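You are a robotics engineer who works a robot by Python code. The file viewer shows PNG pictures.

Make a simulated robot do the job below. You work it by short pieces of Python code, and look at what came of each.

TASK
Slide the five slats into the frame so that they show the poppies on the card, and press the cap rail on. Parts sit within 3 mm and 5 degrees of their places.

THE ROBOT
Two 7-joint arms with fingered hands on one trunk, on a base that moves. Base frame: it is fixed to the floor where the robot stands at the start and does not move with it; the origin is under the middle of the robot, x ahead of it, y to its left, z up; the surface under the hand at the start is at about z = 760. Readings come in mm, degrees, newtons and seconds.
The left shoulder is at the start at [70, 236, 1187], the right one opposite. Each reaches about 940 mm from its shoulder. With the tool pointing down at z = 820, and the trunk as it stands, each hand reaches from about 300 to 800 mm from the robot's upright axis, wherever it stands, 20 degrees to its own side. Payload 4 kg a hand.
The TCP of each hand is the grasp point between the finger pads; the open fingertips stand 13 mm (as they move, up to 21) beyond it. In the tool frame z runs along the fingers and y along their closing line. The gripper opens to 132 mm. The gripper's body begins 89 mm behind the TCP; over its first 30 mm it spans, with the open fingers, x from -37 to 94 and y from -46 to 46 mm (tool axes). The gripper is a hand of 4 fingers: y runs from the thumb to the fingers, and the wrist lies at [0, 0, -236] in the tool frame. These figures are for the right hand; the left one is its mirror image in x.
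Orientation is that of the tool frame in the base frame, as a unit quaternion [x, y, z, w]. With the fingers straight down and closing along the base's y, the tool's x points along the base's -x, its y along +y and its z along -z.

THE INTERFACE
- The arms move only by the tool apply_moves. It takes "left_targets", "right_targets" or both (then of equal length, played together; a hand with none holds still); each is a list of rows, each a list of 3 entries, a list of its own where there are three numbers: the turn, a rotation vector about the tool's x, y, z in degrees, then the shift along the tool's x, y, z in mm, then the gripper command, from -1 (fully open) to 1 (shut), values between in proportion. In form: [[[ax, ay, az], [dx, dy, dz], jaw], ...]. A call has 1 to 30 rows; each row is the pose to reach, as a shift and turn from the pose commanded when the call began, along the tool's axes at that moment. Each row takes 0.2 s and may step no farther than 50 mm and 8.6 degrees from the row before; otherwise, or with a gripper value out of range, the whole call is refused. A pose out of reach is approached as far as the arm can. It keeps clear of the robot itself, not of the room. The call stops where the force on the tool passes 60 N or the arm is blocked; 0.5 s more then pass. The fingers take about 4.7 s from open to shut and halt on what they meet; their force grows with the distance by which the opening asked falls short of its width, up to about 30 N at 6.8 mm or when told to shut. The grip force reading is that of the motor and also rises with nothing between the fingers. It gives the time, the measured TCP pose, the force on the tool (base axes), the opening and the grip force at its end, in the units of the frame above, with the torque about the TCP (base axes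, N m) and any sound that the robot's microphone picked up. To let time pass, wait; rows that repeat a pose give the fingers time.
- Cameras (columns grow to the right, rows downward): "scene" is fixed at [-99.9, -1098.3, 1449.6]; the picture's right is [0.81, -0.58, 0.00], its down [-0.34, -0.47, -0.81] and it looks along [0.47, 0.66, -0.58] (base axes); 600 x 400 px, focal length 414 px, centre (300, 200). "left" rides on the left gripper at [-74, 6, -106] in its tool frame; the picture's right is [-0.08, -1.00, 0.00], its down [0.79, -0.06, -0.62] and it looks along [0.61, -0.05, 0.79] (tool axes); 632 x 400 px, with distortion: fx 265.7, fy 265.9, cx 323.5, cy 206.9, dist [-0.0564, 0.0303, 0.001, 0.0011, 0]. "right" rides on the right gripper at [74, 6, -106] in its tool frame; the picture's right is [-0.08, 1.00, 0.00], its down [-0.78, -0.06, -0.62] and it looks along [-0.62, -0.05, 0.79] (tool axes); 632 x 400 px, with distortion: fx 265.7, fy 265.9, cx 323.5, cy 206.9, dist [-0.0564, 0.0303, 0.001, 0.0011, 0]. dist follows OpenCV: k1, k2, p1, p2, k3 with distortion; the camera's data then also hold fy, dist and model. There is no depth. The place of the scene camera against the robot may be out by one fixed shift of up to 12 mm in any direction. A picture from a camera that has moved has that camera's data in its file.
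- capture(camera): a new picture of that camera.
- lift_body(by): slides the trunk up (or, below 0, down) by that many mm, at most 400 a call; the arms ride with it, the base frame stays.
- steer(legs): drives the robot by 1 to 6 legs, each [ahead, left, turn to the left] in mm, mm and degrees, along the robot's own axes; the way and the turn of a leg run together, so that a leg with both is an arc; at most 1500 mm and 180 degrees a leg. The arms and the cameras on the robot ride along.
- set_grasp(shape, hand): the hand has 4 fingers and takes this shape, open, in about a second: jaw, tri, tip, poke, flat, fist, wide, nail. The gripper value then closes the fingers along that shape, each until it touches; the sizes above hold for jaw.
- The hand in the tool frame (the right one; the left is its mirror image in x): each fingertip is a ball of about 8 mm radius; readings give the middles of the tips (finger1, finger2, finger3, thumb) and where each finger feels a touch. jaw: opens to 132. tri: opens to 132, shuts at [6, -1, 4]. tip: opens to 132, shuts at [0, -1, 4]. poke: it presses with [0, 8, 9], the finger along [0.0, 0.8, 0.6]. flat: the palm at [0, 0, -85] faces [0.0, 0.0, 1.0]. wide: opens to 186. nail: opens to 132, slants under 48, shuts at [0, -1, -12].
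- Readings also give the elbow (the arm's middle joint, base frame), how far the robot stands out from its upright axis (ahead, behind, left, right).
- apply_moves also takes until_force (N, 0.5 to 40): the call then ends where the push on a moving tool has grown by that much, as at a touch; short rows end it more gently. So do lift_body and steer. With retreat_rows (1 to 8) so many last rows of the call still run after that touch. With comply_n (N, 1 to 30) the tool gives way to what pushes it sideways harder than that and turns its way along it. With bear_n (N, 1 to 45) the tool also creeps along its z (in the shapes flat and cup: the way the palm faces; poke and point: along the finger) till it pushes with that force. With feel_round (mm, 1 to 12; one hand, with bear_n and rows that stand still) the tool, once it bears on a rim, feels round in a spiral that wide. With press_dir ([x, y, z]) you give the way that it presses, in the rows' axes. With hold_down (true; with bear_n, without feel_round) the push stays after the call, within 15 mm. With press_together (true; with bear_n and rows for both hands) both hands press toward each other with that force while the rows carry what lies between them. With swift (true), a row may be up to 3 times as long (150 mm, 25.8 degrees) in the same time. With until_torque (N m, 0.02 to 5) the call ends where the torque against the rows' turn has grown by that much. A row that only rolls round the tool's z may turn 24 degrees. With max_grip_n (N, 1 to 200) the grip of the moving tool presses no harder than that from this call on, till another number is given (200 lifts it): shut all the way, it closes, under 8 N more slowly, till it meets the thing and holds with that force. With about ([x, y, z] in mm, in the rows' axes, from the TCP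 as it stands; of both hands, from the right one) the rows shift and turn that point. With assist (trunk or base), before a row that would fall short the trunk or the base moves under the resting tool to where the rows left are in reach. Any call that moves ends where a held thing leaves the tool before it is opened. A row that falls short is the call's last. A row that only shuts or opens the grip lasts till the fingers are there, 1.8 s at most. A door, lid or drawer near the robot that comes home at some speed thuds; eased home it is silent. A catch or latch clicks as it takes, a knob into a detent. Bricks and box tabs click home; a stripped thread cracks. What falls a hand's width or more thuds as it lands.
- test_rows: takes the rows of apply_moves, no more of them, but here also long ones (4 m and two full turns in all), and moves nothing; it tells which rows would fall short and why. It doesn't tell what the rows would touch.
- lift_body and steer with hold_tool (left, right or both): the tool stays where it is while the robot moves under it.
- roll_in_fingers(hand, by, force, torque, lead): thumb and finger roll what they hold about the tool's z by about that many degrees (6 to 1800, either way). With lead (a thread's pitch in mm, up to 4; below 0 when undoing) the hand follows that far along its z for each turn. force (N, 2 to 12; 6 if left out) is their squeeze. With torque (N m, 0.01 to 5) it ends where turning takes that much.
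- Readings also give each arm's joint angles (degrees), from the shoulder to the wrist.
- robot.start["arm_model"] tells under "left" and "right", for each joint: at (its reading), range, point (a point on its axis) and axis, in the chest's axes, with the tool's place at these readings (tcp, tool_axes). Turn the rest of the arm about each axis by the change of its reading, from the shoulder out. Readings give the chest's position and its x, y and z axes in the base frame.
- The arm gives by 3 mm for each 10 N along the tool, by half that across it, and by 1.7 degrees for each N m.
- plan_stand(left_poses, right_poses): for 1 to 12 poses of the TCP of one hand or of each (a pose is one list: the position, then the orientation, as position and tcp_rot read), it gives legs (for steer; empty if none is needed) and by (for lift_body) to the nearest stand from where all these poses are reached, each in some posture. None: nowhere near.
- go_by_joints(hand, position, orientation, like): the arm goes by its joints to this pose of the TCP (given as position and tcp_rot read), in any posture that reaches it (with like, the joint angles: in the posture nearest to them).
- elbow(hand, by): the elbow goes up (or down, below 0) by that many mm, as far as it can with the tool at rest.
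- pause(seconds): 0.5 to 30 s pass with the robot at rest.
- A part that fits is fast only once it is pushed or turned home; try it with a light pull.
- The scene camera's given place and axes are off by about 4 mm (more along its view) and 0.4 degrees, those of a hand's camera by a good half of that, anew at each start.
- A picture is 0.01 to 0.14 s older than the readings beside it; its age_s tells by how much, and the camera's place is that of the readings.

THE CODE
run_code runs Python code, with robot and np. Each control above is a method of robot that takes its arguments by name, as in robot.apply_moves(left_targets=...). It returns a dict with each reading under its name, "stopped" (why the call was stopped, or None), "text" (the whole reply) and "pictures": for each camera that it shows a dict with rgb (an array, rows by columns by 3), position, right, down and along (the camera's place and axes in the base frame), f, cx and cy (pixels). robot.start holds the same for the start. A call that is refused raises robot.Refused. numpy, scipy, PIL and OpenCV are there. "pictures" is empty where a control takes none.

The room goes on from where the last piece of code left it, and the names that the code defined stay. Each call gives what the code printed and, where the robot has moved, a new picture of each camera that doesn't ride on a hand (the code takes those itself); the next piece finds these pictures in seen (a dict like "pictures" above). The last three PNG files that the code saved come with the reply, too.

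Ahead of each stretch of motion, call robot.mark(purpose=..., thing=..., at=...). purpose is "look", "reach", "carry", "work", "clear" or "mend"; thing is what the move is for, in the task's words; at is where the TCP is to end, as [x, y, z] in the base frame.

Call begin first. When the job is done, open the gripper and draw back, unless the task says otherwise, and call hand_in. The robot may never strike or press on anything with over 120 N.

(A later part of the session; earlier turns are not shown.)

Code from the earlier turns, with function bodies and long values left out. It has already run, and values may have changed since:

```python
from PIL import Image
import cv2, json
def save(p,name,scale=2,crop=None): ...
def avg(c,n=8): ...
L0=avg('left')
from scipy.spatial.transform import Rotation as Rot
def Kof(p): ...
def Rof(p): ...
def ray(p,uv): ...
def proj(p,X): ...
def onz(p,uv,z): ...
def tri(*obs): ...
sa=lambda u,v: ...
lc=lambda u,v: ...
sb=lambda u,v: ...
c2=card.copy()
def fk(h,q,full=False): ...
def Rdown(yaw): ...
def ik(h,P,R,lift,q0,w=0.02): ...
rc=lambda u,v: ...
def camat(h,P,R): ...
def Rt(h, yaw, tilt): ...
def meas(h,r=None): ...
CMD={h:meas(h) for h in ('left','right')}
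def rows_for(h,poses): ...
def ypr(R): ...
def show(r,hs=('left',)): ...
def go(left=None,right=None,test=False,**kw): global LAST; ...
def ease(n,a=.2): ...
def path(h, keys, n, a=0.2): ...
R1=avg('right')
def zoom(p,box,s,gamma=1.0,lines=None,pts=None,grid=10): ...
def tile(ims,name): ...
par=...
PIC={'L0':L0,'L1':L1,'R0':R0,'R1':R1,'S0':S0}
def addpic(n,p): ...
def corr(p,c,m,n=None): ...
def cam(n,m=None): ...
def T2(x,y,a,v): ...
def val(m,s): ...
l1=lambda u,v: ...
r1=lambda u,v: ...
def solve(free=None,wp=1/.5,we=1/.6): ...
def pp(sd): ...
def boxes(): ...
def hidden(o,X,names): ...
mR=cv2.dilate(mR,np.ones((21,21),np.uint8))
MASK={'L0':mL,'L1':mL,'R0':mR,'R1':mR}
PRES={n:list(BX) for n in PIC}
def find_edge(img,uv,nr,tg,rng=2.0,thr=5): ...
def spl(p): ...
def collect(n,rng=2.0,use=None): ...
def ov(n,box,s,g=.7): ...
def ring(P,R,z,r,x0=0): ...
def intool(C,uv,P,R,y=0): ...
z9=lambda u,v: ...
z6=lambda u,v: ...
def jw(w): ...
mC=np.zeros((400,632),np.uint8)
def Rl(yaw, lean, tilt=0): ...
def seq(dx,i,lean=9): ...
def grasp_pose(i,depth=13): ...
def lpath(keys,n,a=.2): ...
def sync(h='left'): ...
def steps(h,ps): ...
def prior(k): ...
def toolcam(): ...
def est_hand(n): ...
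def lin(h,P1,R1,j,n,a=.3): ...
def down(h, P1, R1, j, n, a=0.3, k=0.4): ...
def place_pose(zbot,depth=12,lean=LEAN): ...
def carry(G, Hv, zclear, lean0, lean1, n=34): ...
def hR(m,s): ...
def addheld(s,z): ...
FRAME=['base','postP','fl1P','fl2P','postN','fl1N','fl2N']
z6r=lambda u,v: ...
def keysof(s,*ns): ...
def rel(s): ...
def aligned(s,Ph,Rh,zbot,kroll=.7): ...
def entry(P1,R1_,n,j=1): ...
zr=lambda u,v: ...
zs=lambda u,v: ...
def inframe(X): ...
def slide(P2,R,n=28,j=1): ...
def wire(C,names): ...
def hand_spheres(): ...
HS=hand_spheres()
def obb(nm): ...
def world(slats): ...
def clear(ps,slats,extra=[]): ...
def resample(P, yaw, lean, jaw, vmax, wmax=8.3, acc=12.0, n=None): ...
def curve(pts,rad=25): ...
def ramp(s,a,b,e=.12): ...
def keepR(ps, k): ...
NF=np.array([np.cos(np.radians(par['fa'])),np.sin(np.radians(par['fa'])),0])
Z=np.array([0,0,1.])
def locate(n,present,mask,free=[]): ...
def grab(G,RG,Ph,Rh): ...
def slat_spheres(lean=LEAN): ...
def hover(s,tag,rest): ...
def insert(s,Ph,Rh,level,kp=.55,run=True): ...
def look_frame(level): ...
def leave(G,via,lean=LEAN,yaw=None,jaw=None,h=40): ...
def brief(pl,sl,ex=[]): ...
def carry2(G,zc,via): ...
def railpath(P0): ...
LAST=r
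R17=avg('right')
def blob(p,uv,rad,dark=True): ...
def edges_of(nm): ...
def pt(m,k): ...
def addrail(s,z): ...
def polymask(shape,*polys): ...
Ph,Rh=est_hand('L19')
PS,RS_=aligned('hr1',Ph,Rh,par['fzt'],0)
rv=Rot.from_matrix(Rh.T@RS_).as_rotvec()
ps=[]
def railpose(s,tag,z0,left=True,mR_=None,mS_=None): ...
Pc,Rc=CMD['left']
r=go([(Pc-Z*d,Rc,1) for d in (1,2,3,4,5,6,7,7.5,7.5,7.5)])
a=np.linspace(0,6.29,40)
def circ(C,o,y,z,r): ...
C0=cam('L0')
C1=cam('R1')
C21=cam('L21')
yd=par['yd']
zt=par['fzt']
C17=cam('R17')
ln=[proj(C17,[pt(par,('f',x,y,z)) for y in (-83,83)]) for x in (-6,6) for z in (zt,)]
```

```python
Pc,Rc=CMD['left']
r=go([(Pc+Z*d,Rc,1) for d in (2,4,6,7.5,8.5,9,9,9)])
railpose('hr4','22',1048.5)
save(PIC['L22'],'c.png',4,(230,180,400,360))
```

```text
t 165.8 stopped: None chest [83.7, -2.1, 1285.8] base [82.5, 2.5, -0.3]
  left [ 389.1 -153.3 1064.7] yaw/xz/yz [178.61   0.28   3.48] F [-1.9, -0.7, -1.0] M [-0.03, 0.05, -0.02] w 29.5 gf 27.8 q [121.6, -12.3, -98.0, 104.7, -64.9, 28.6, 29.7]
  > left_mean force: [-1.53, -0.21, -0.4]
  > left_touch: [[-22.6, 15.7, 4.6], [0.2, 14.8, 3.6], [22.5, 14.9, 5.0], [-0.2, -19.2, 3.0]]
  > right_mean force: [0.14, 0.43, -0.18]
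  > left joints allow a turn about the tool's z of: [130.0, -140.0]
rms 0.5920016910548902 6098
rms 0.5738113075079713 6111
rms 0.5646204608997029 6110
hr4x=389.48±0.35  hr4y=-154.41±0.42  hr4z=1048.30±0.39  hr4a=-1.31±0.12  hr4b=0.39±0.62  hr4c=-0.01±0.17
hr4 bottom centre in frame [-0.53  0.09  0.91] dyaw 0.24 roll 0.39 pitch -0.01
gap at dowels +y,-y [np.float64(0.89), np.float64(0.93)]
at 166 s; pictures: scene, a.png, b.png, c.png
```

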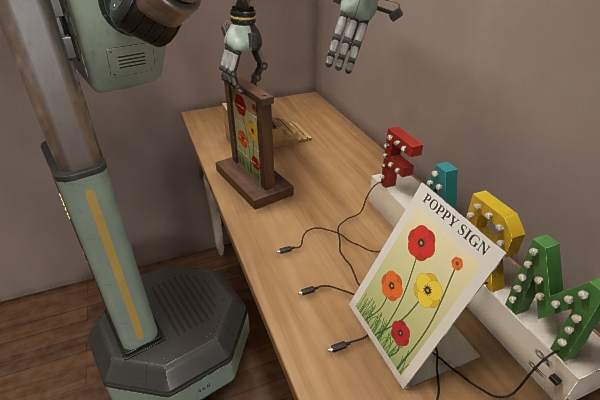

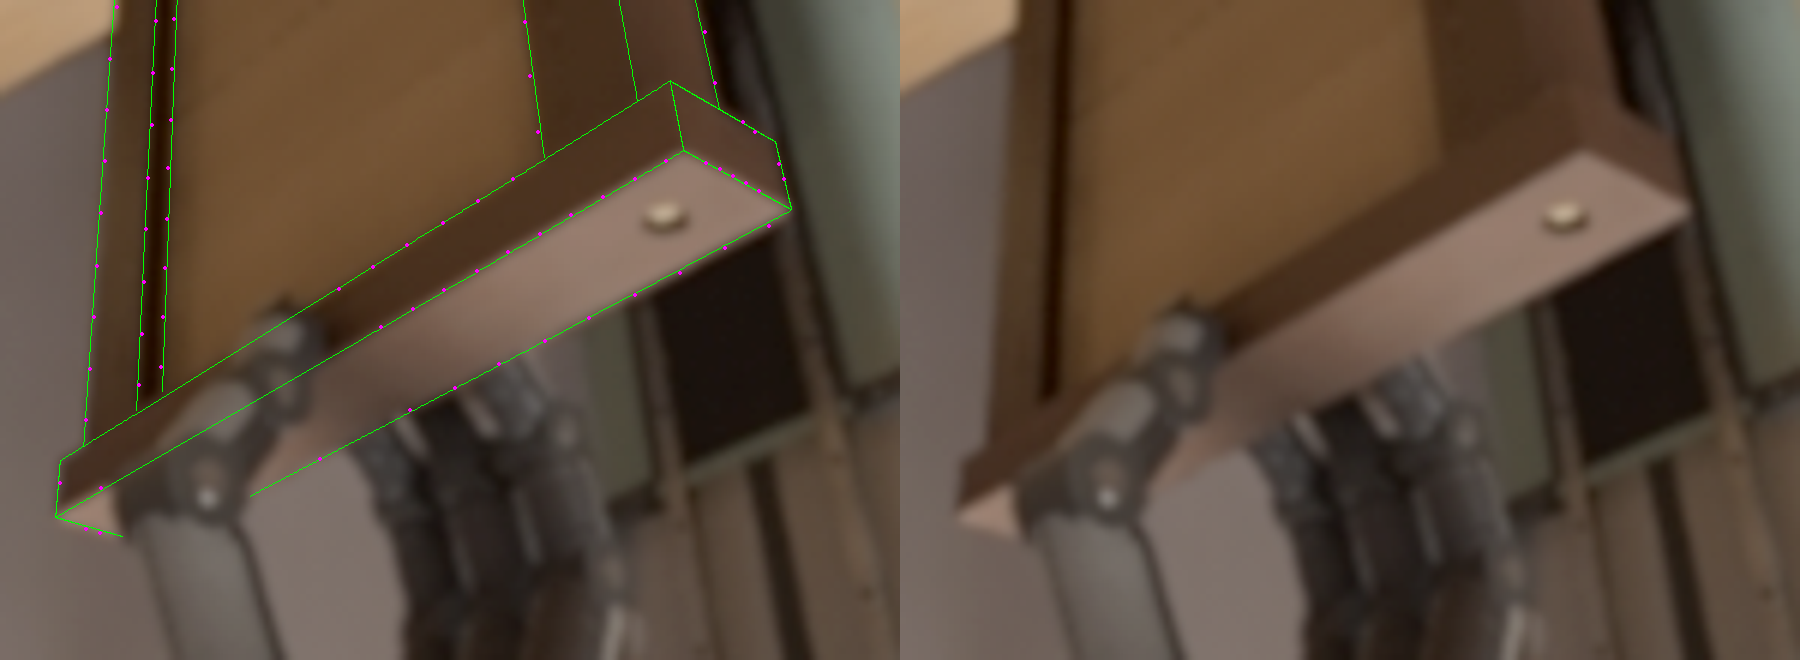

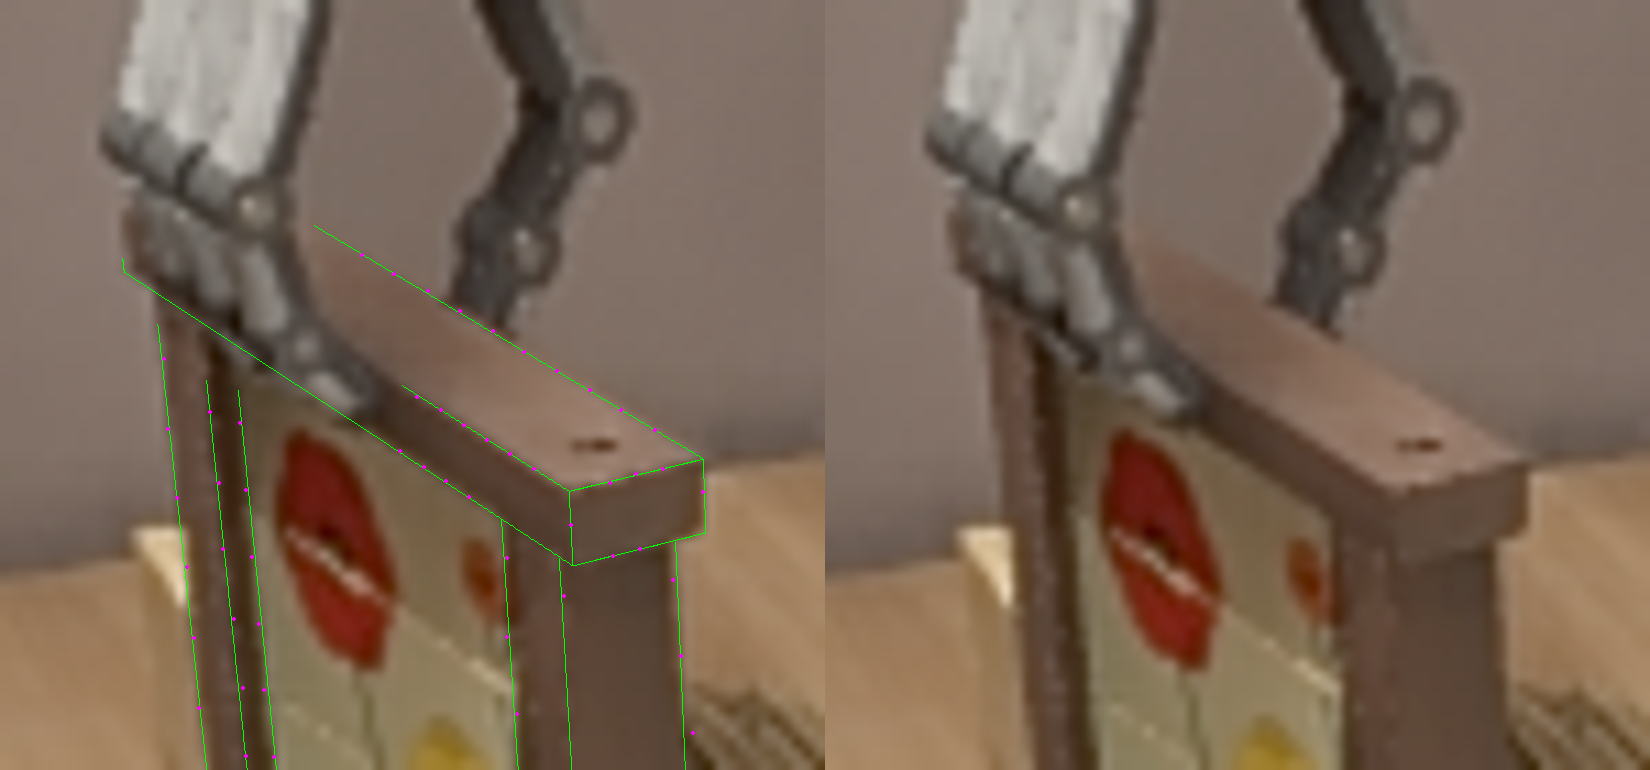

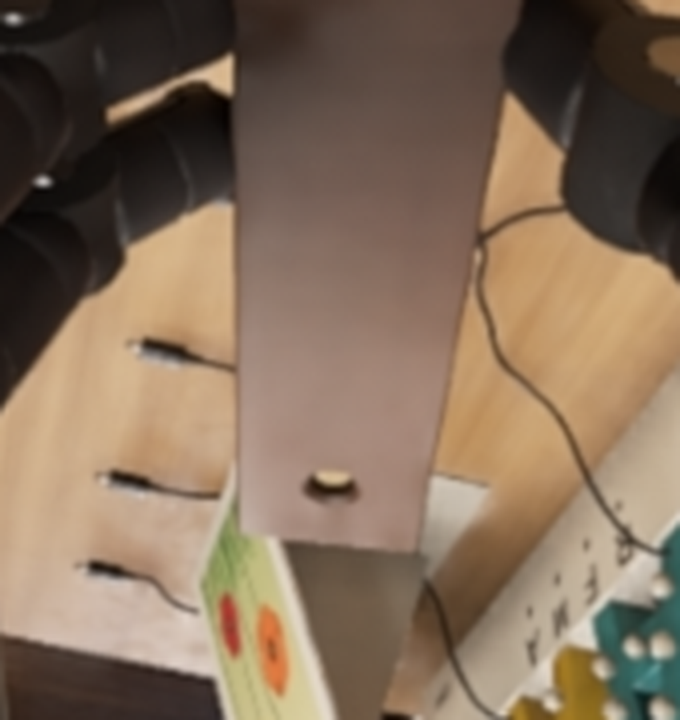

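```python
Pc,Rc=CMD['left']
r=go([(Pc+Z*d+NF*.3,Rc,1) for d in (.8,1.6,1.6,1.6)])
railpose('hr5','23',1048.5)
save(PIC['L23'],'c.png',4,(230,180,400,360))
```

```text
t 166.7 stopped: None chest [84.1, -2.6, 1285.8] base [82.5, 2.5, -0.3]
  left [ 389.1 -153.2 1064.9] yaw/xz/yz [178.61   0.28   3.48] F [-1.7, -2.3, -3.7] M [-0.02, 0.06, 0.01] w 29.6 gf 28.3 q [121.6, -12.1, -97.9, 104.9, -64.9, 28.5, 29.8]
  > left_mean force: [-1.16, -1.63, -3.87]
  > left_touch: [[-22.5, 14.9, 4.8], [0.3, 14.4, 4.1], [23.4, 15.0, 5.4], [-0.1, -18.3, 2.8]]
  > right_mean force: [0.11, 0.22, 0.26]
  > left joints allow a turn about the tool's z of: [130.0, -140.0]
rms 0.5810546785422669 6412
rms 0.5694560666711008 6422
rms 0.5605835054962969 6425
hr5x=389.33±0.34  hr5y=-154.30±0.41  hr5z=1048.49±0.40  hr5a=-1.34±0.12  hr5b=0.63±0.61  hr5c=0.05±0.17
hr5 bottom centre in frame [-0.67  0.2   1.09] dyaw 0.21 roll 0.63 pitch 0.05
gap at dowels +y,-y [np.float64(1.18), np.float64(1.01)]
at 167 s; pictures: scene, a.png, b.png, c.png
```

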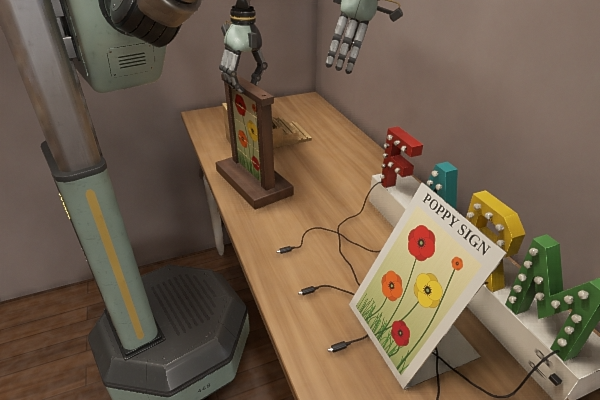

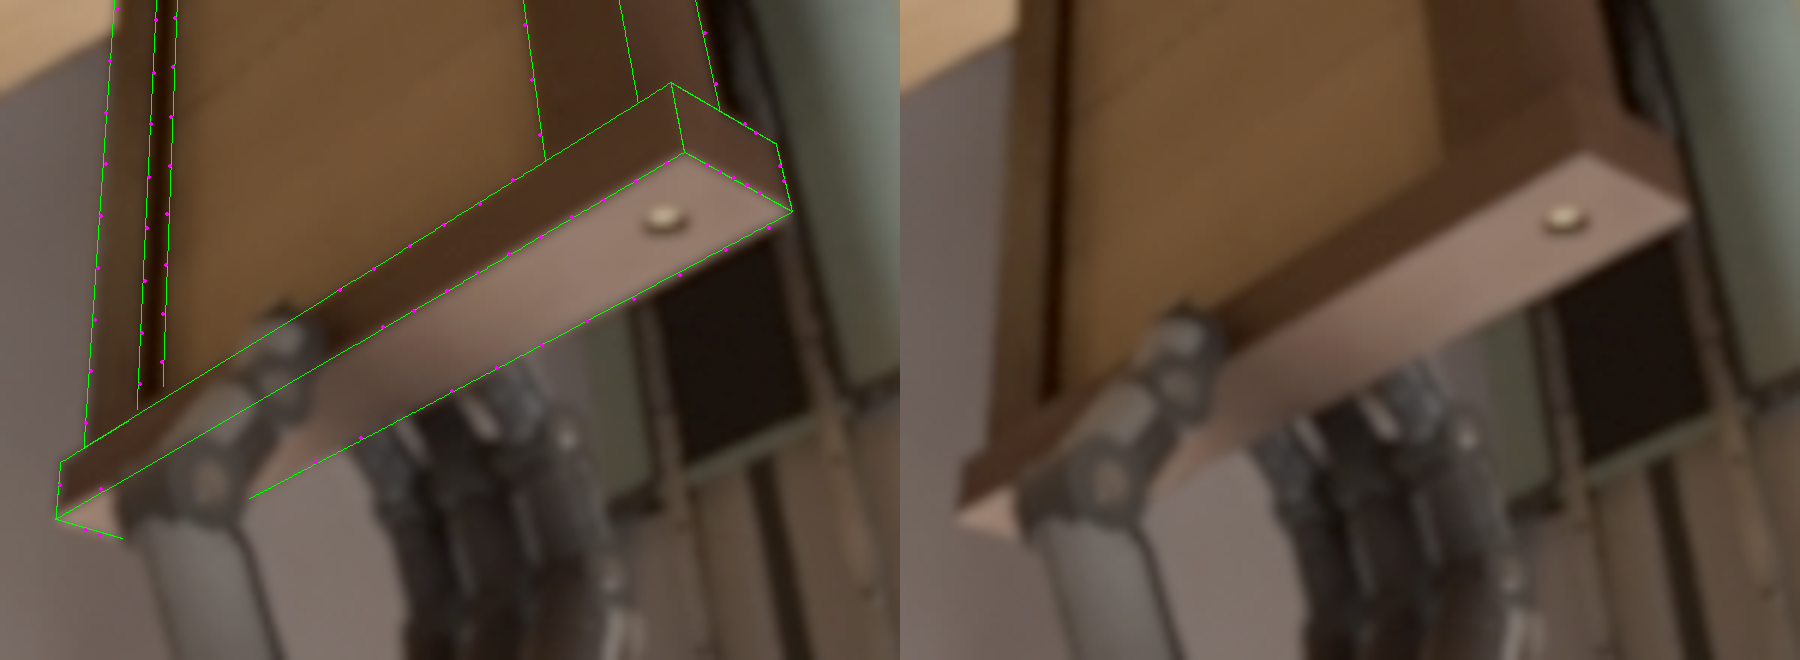

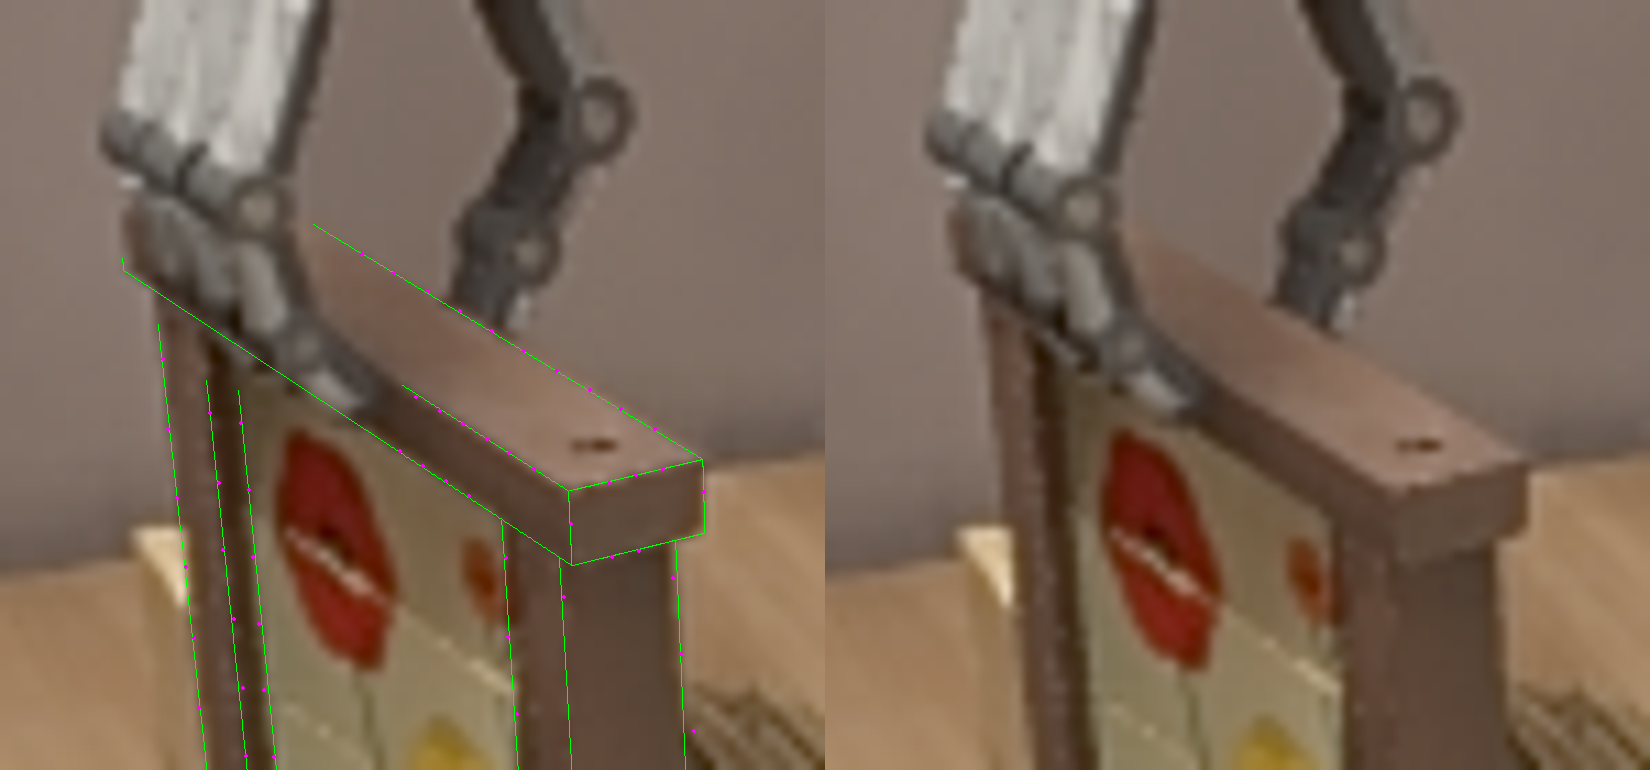

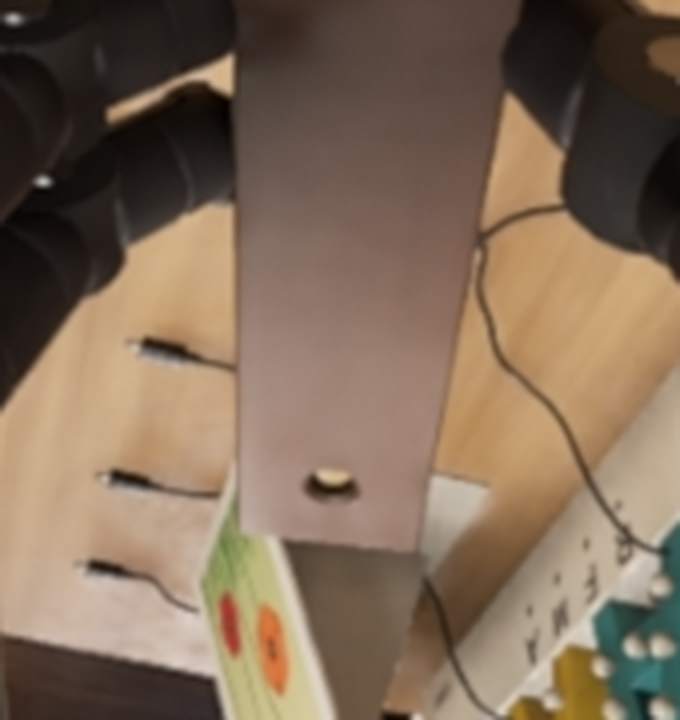

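```python
Pc,Rc=CMD['left'];Pd=Pc-Z*2.5;End=np.array([425,-10,1165.])
Pp,s,L=curve([Pd,Pd+Z*60,End],20);y0,_,l0=ypr(Rc)
pl=[(Pd,Rc,1),(Pd,Rc,jw(48)),(Pd,Rc,jw(48))]+keepR(resample(Pp,y0+0*s,l0+0*s,np.interp(s,[0,40],[jw(48),-1]),22,8,7),30)
go(pl,test=True)
robot.mark(purpose='clear',thing='cap rail',at=End.tolist())
r=go(pl)
railpose('hr6','24',1048.5,left=False)
Lf=avg('left');Sf=PIC['S24'];C=cam('S24')
src=np.float32(proj(C,[pt(par,('f',-6,y,z)) for y,z in ((82.5,1045.5),(-82.5,1045.5),(-82.5,796),(82.5,796))]))
w=cv2.warpPerspective(Sf['rgb'],cv2.getPerspectiveTransform(src,np.float32([[0,0],[600,0],[600,900],[0,900]])),(600,900),flags=cv2.INTER_CUBIC)
tile([Image.fromarray(w),Image.fromarray(c2),zoom(Sf,(200,60,320,210),6,.8,grid=0,lines=wire(cam('S0'),['base']))],'a.png')
save(Lf,'b.png',2.5);zoom(PIC['R24'],(250,50,440,320),4,.7,grid=0).save('c.png')
```

```text
every row is in reach
left fingertips at the last pose, as now bent (base frame): [[404.0, 14.0, 1162.0], [404.0, -9.0, 1162.0], [403.0, -32.0, 1162.0], [450.0, -10.0, 1162.0]]
t 171.4 stopped: None chest [83.1, -1.7, 1288.0] base [82.5, 2.5, -0.3]
  left [ 426.6  -10.  1166.8] yaw/xz/yz [178.7    0.28   3.32] F [0.4, 0.0, -0.3] M [-0.01, 0.01, -0.02] w 132.0 gf 0.0 q [133.4, 13.8, -97.1, 119.6, -68.4, 40.8, 19.8]
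  > left joints allow a turn about the tool's z of: [200.0, -150.0]
rms 0.5738900372348764 6688
rms 0.5580662895976171 6689
rms 0.5560939716247755 6690
hr6x=389.83±0.50  hr6y=-154.91±0.52  hr6z=1048.53±0.41  hr6a=-1.62±0.25  hr6b=0.61±0.69  hr6c=-0.02±0.16
hr6 bottom centre in frame [-0.17 -0.39  1.14] dyaw -0.07 roll 0.61 pitch -0.02
gap at dowels +y,-y [np.float64(1.1), np.float64(1.17)]
at 171 s; pictures: scene, a.png, b.png, c.png
```

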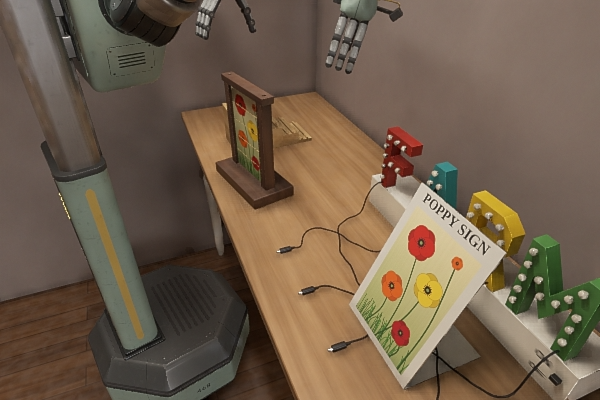

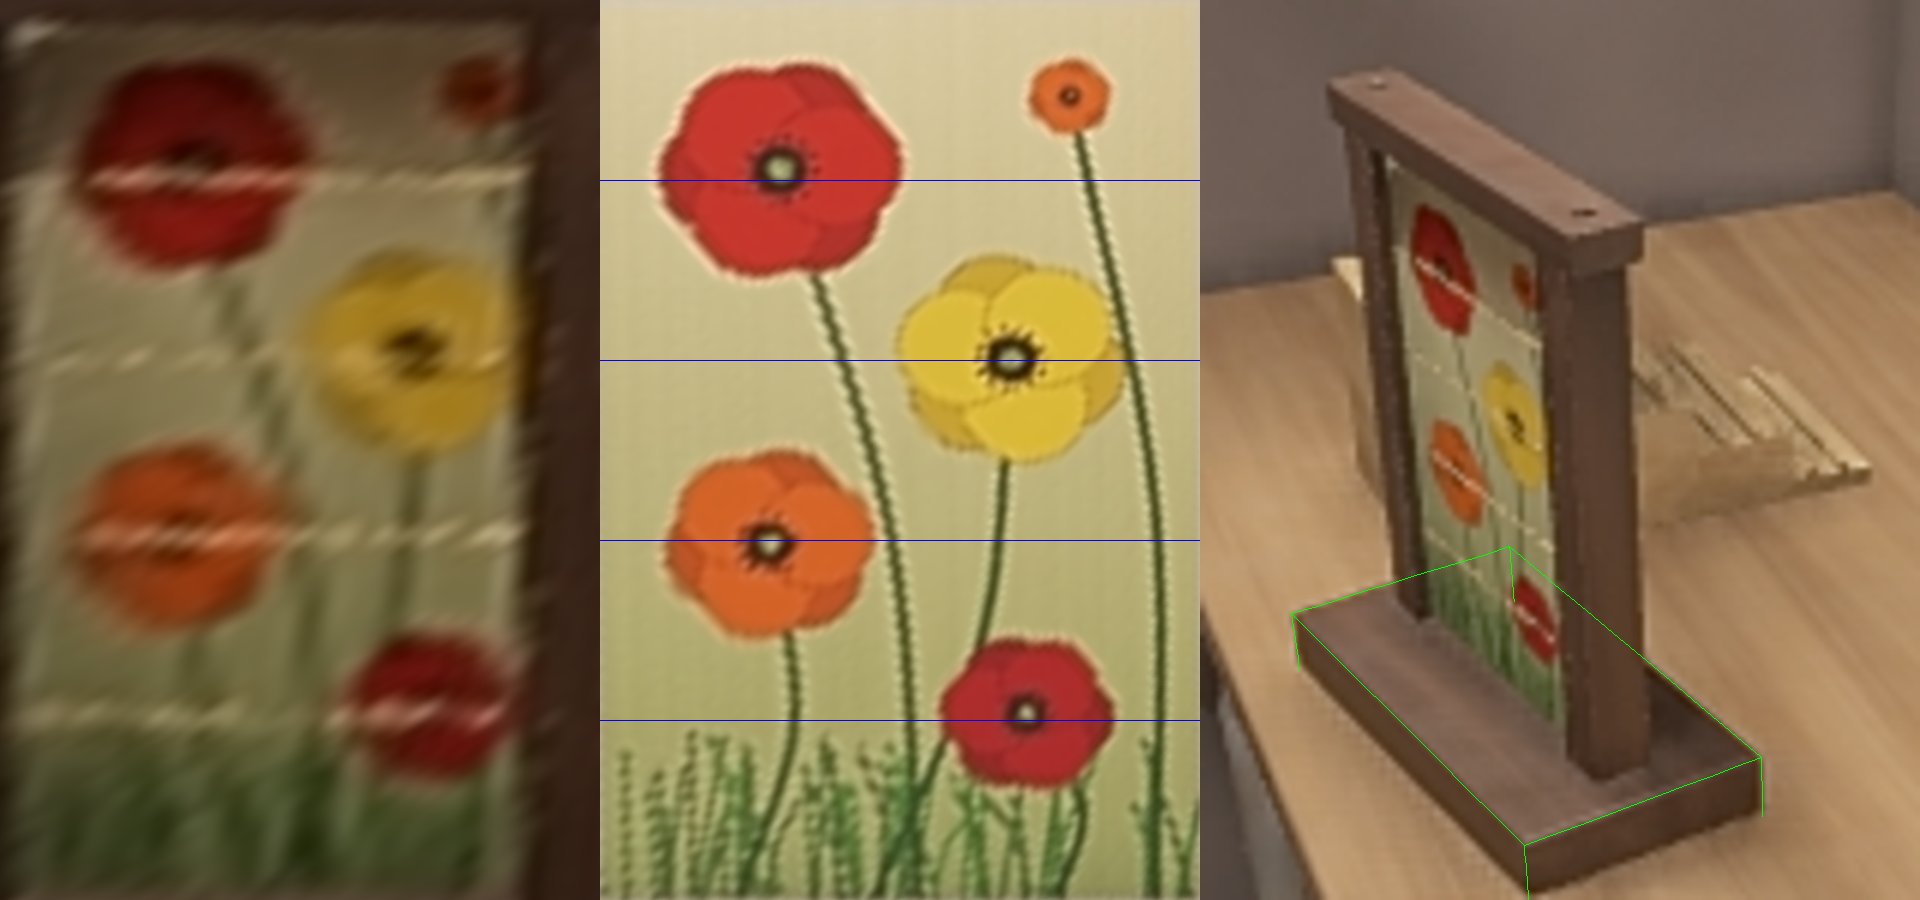

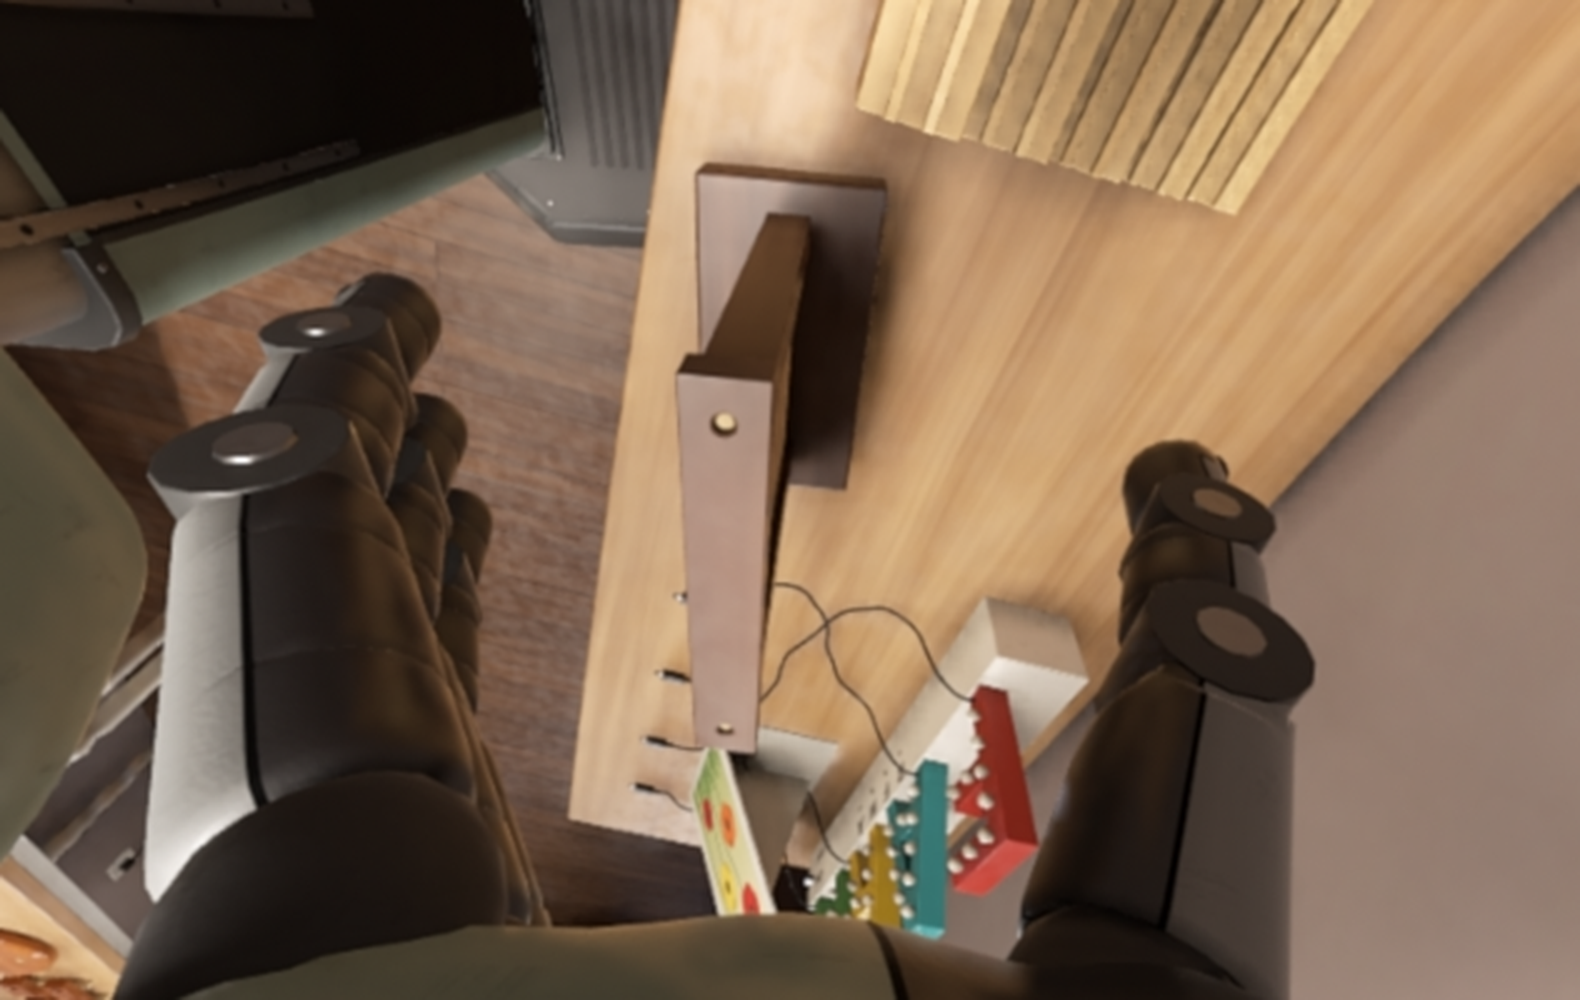

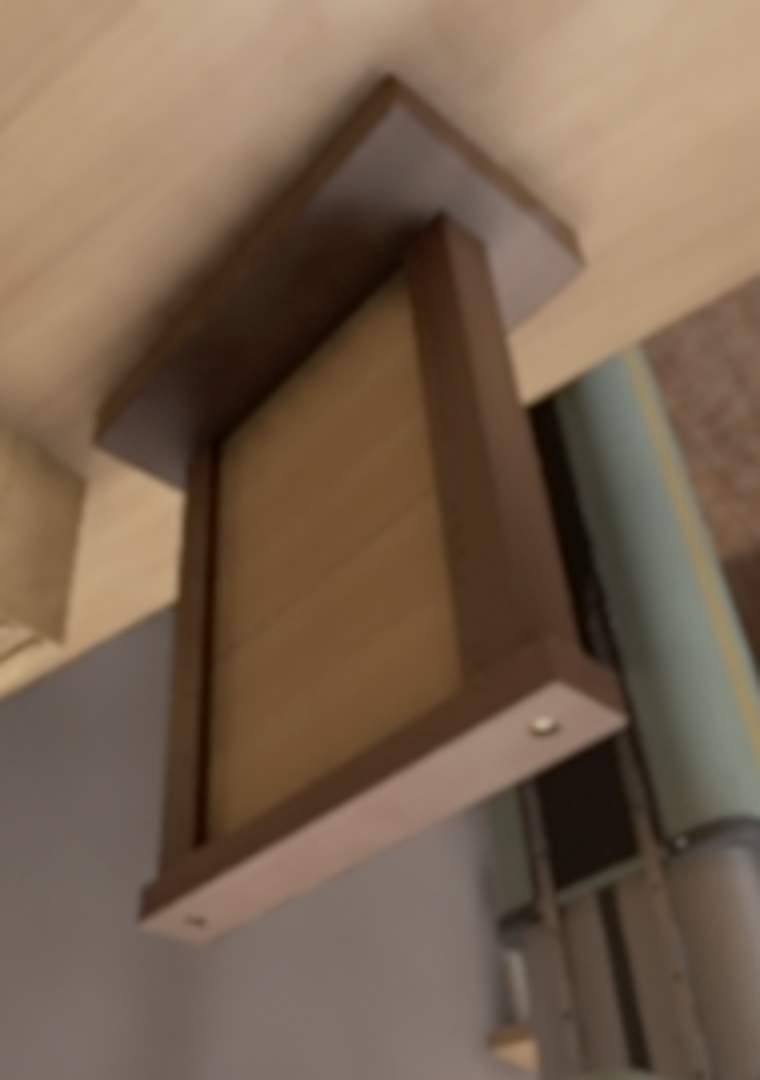

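Request:
hand_in()

```text
Handed in.
```

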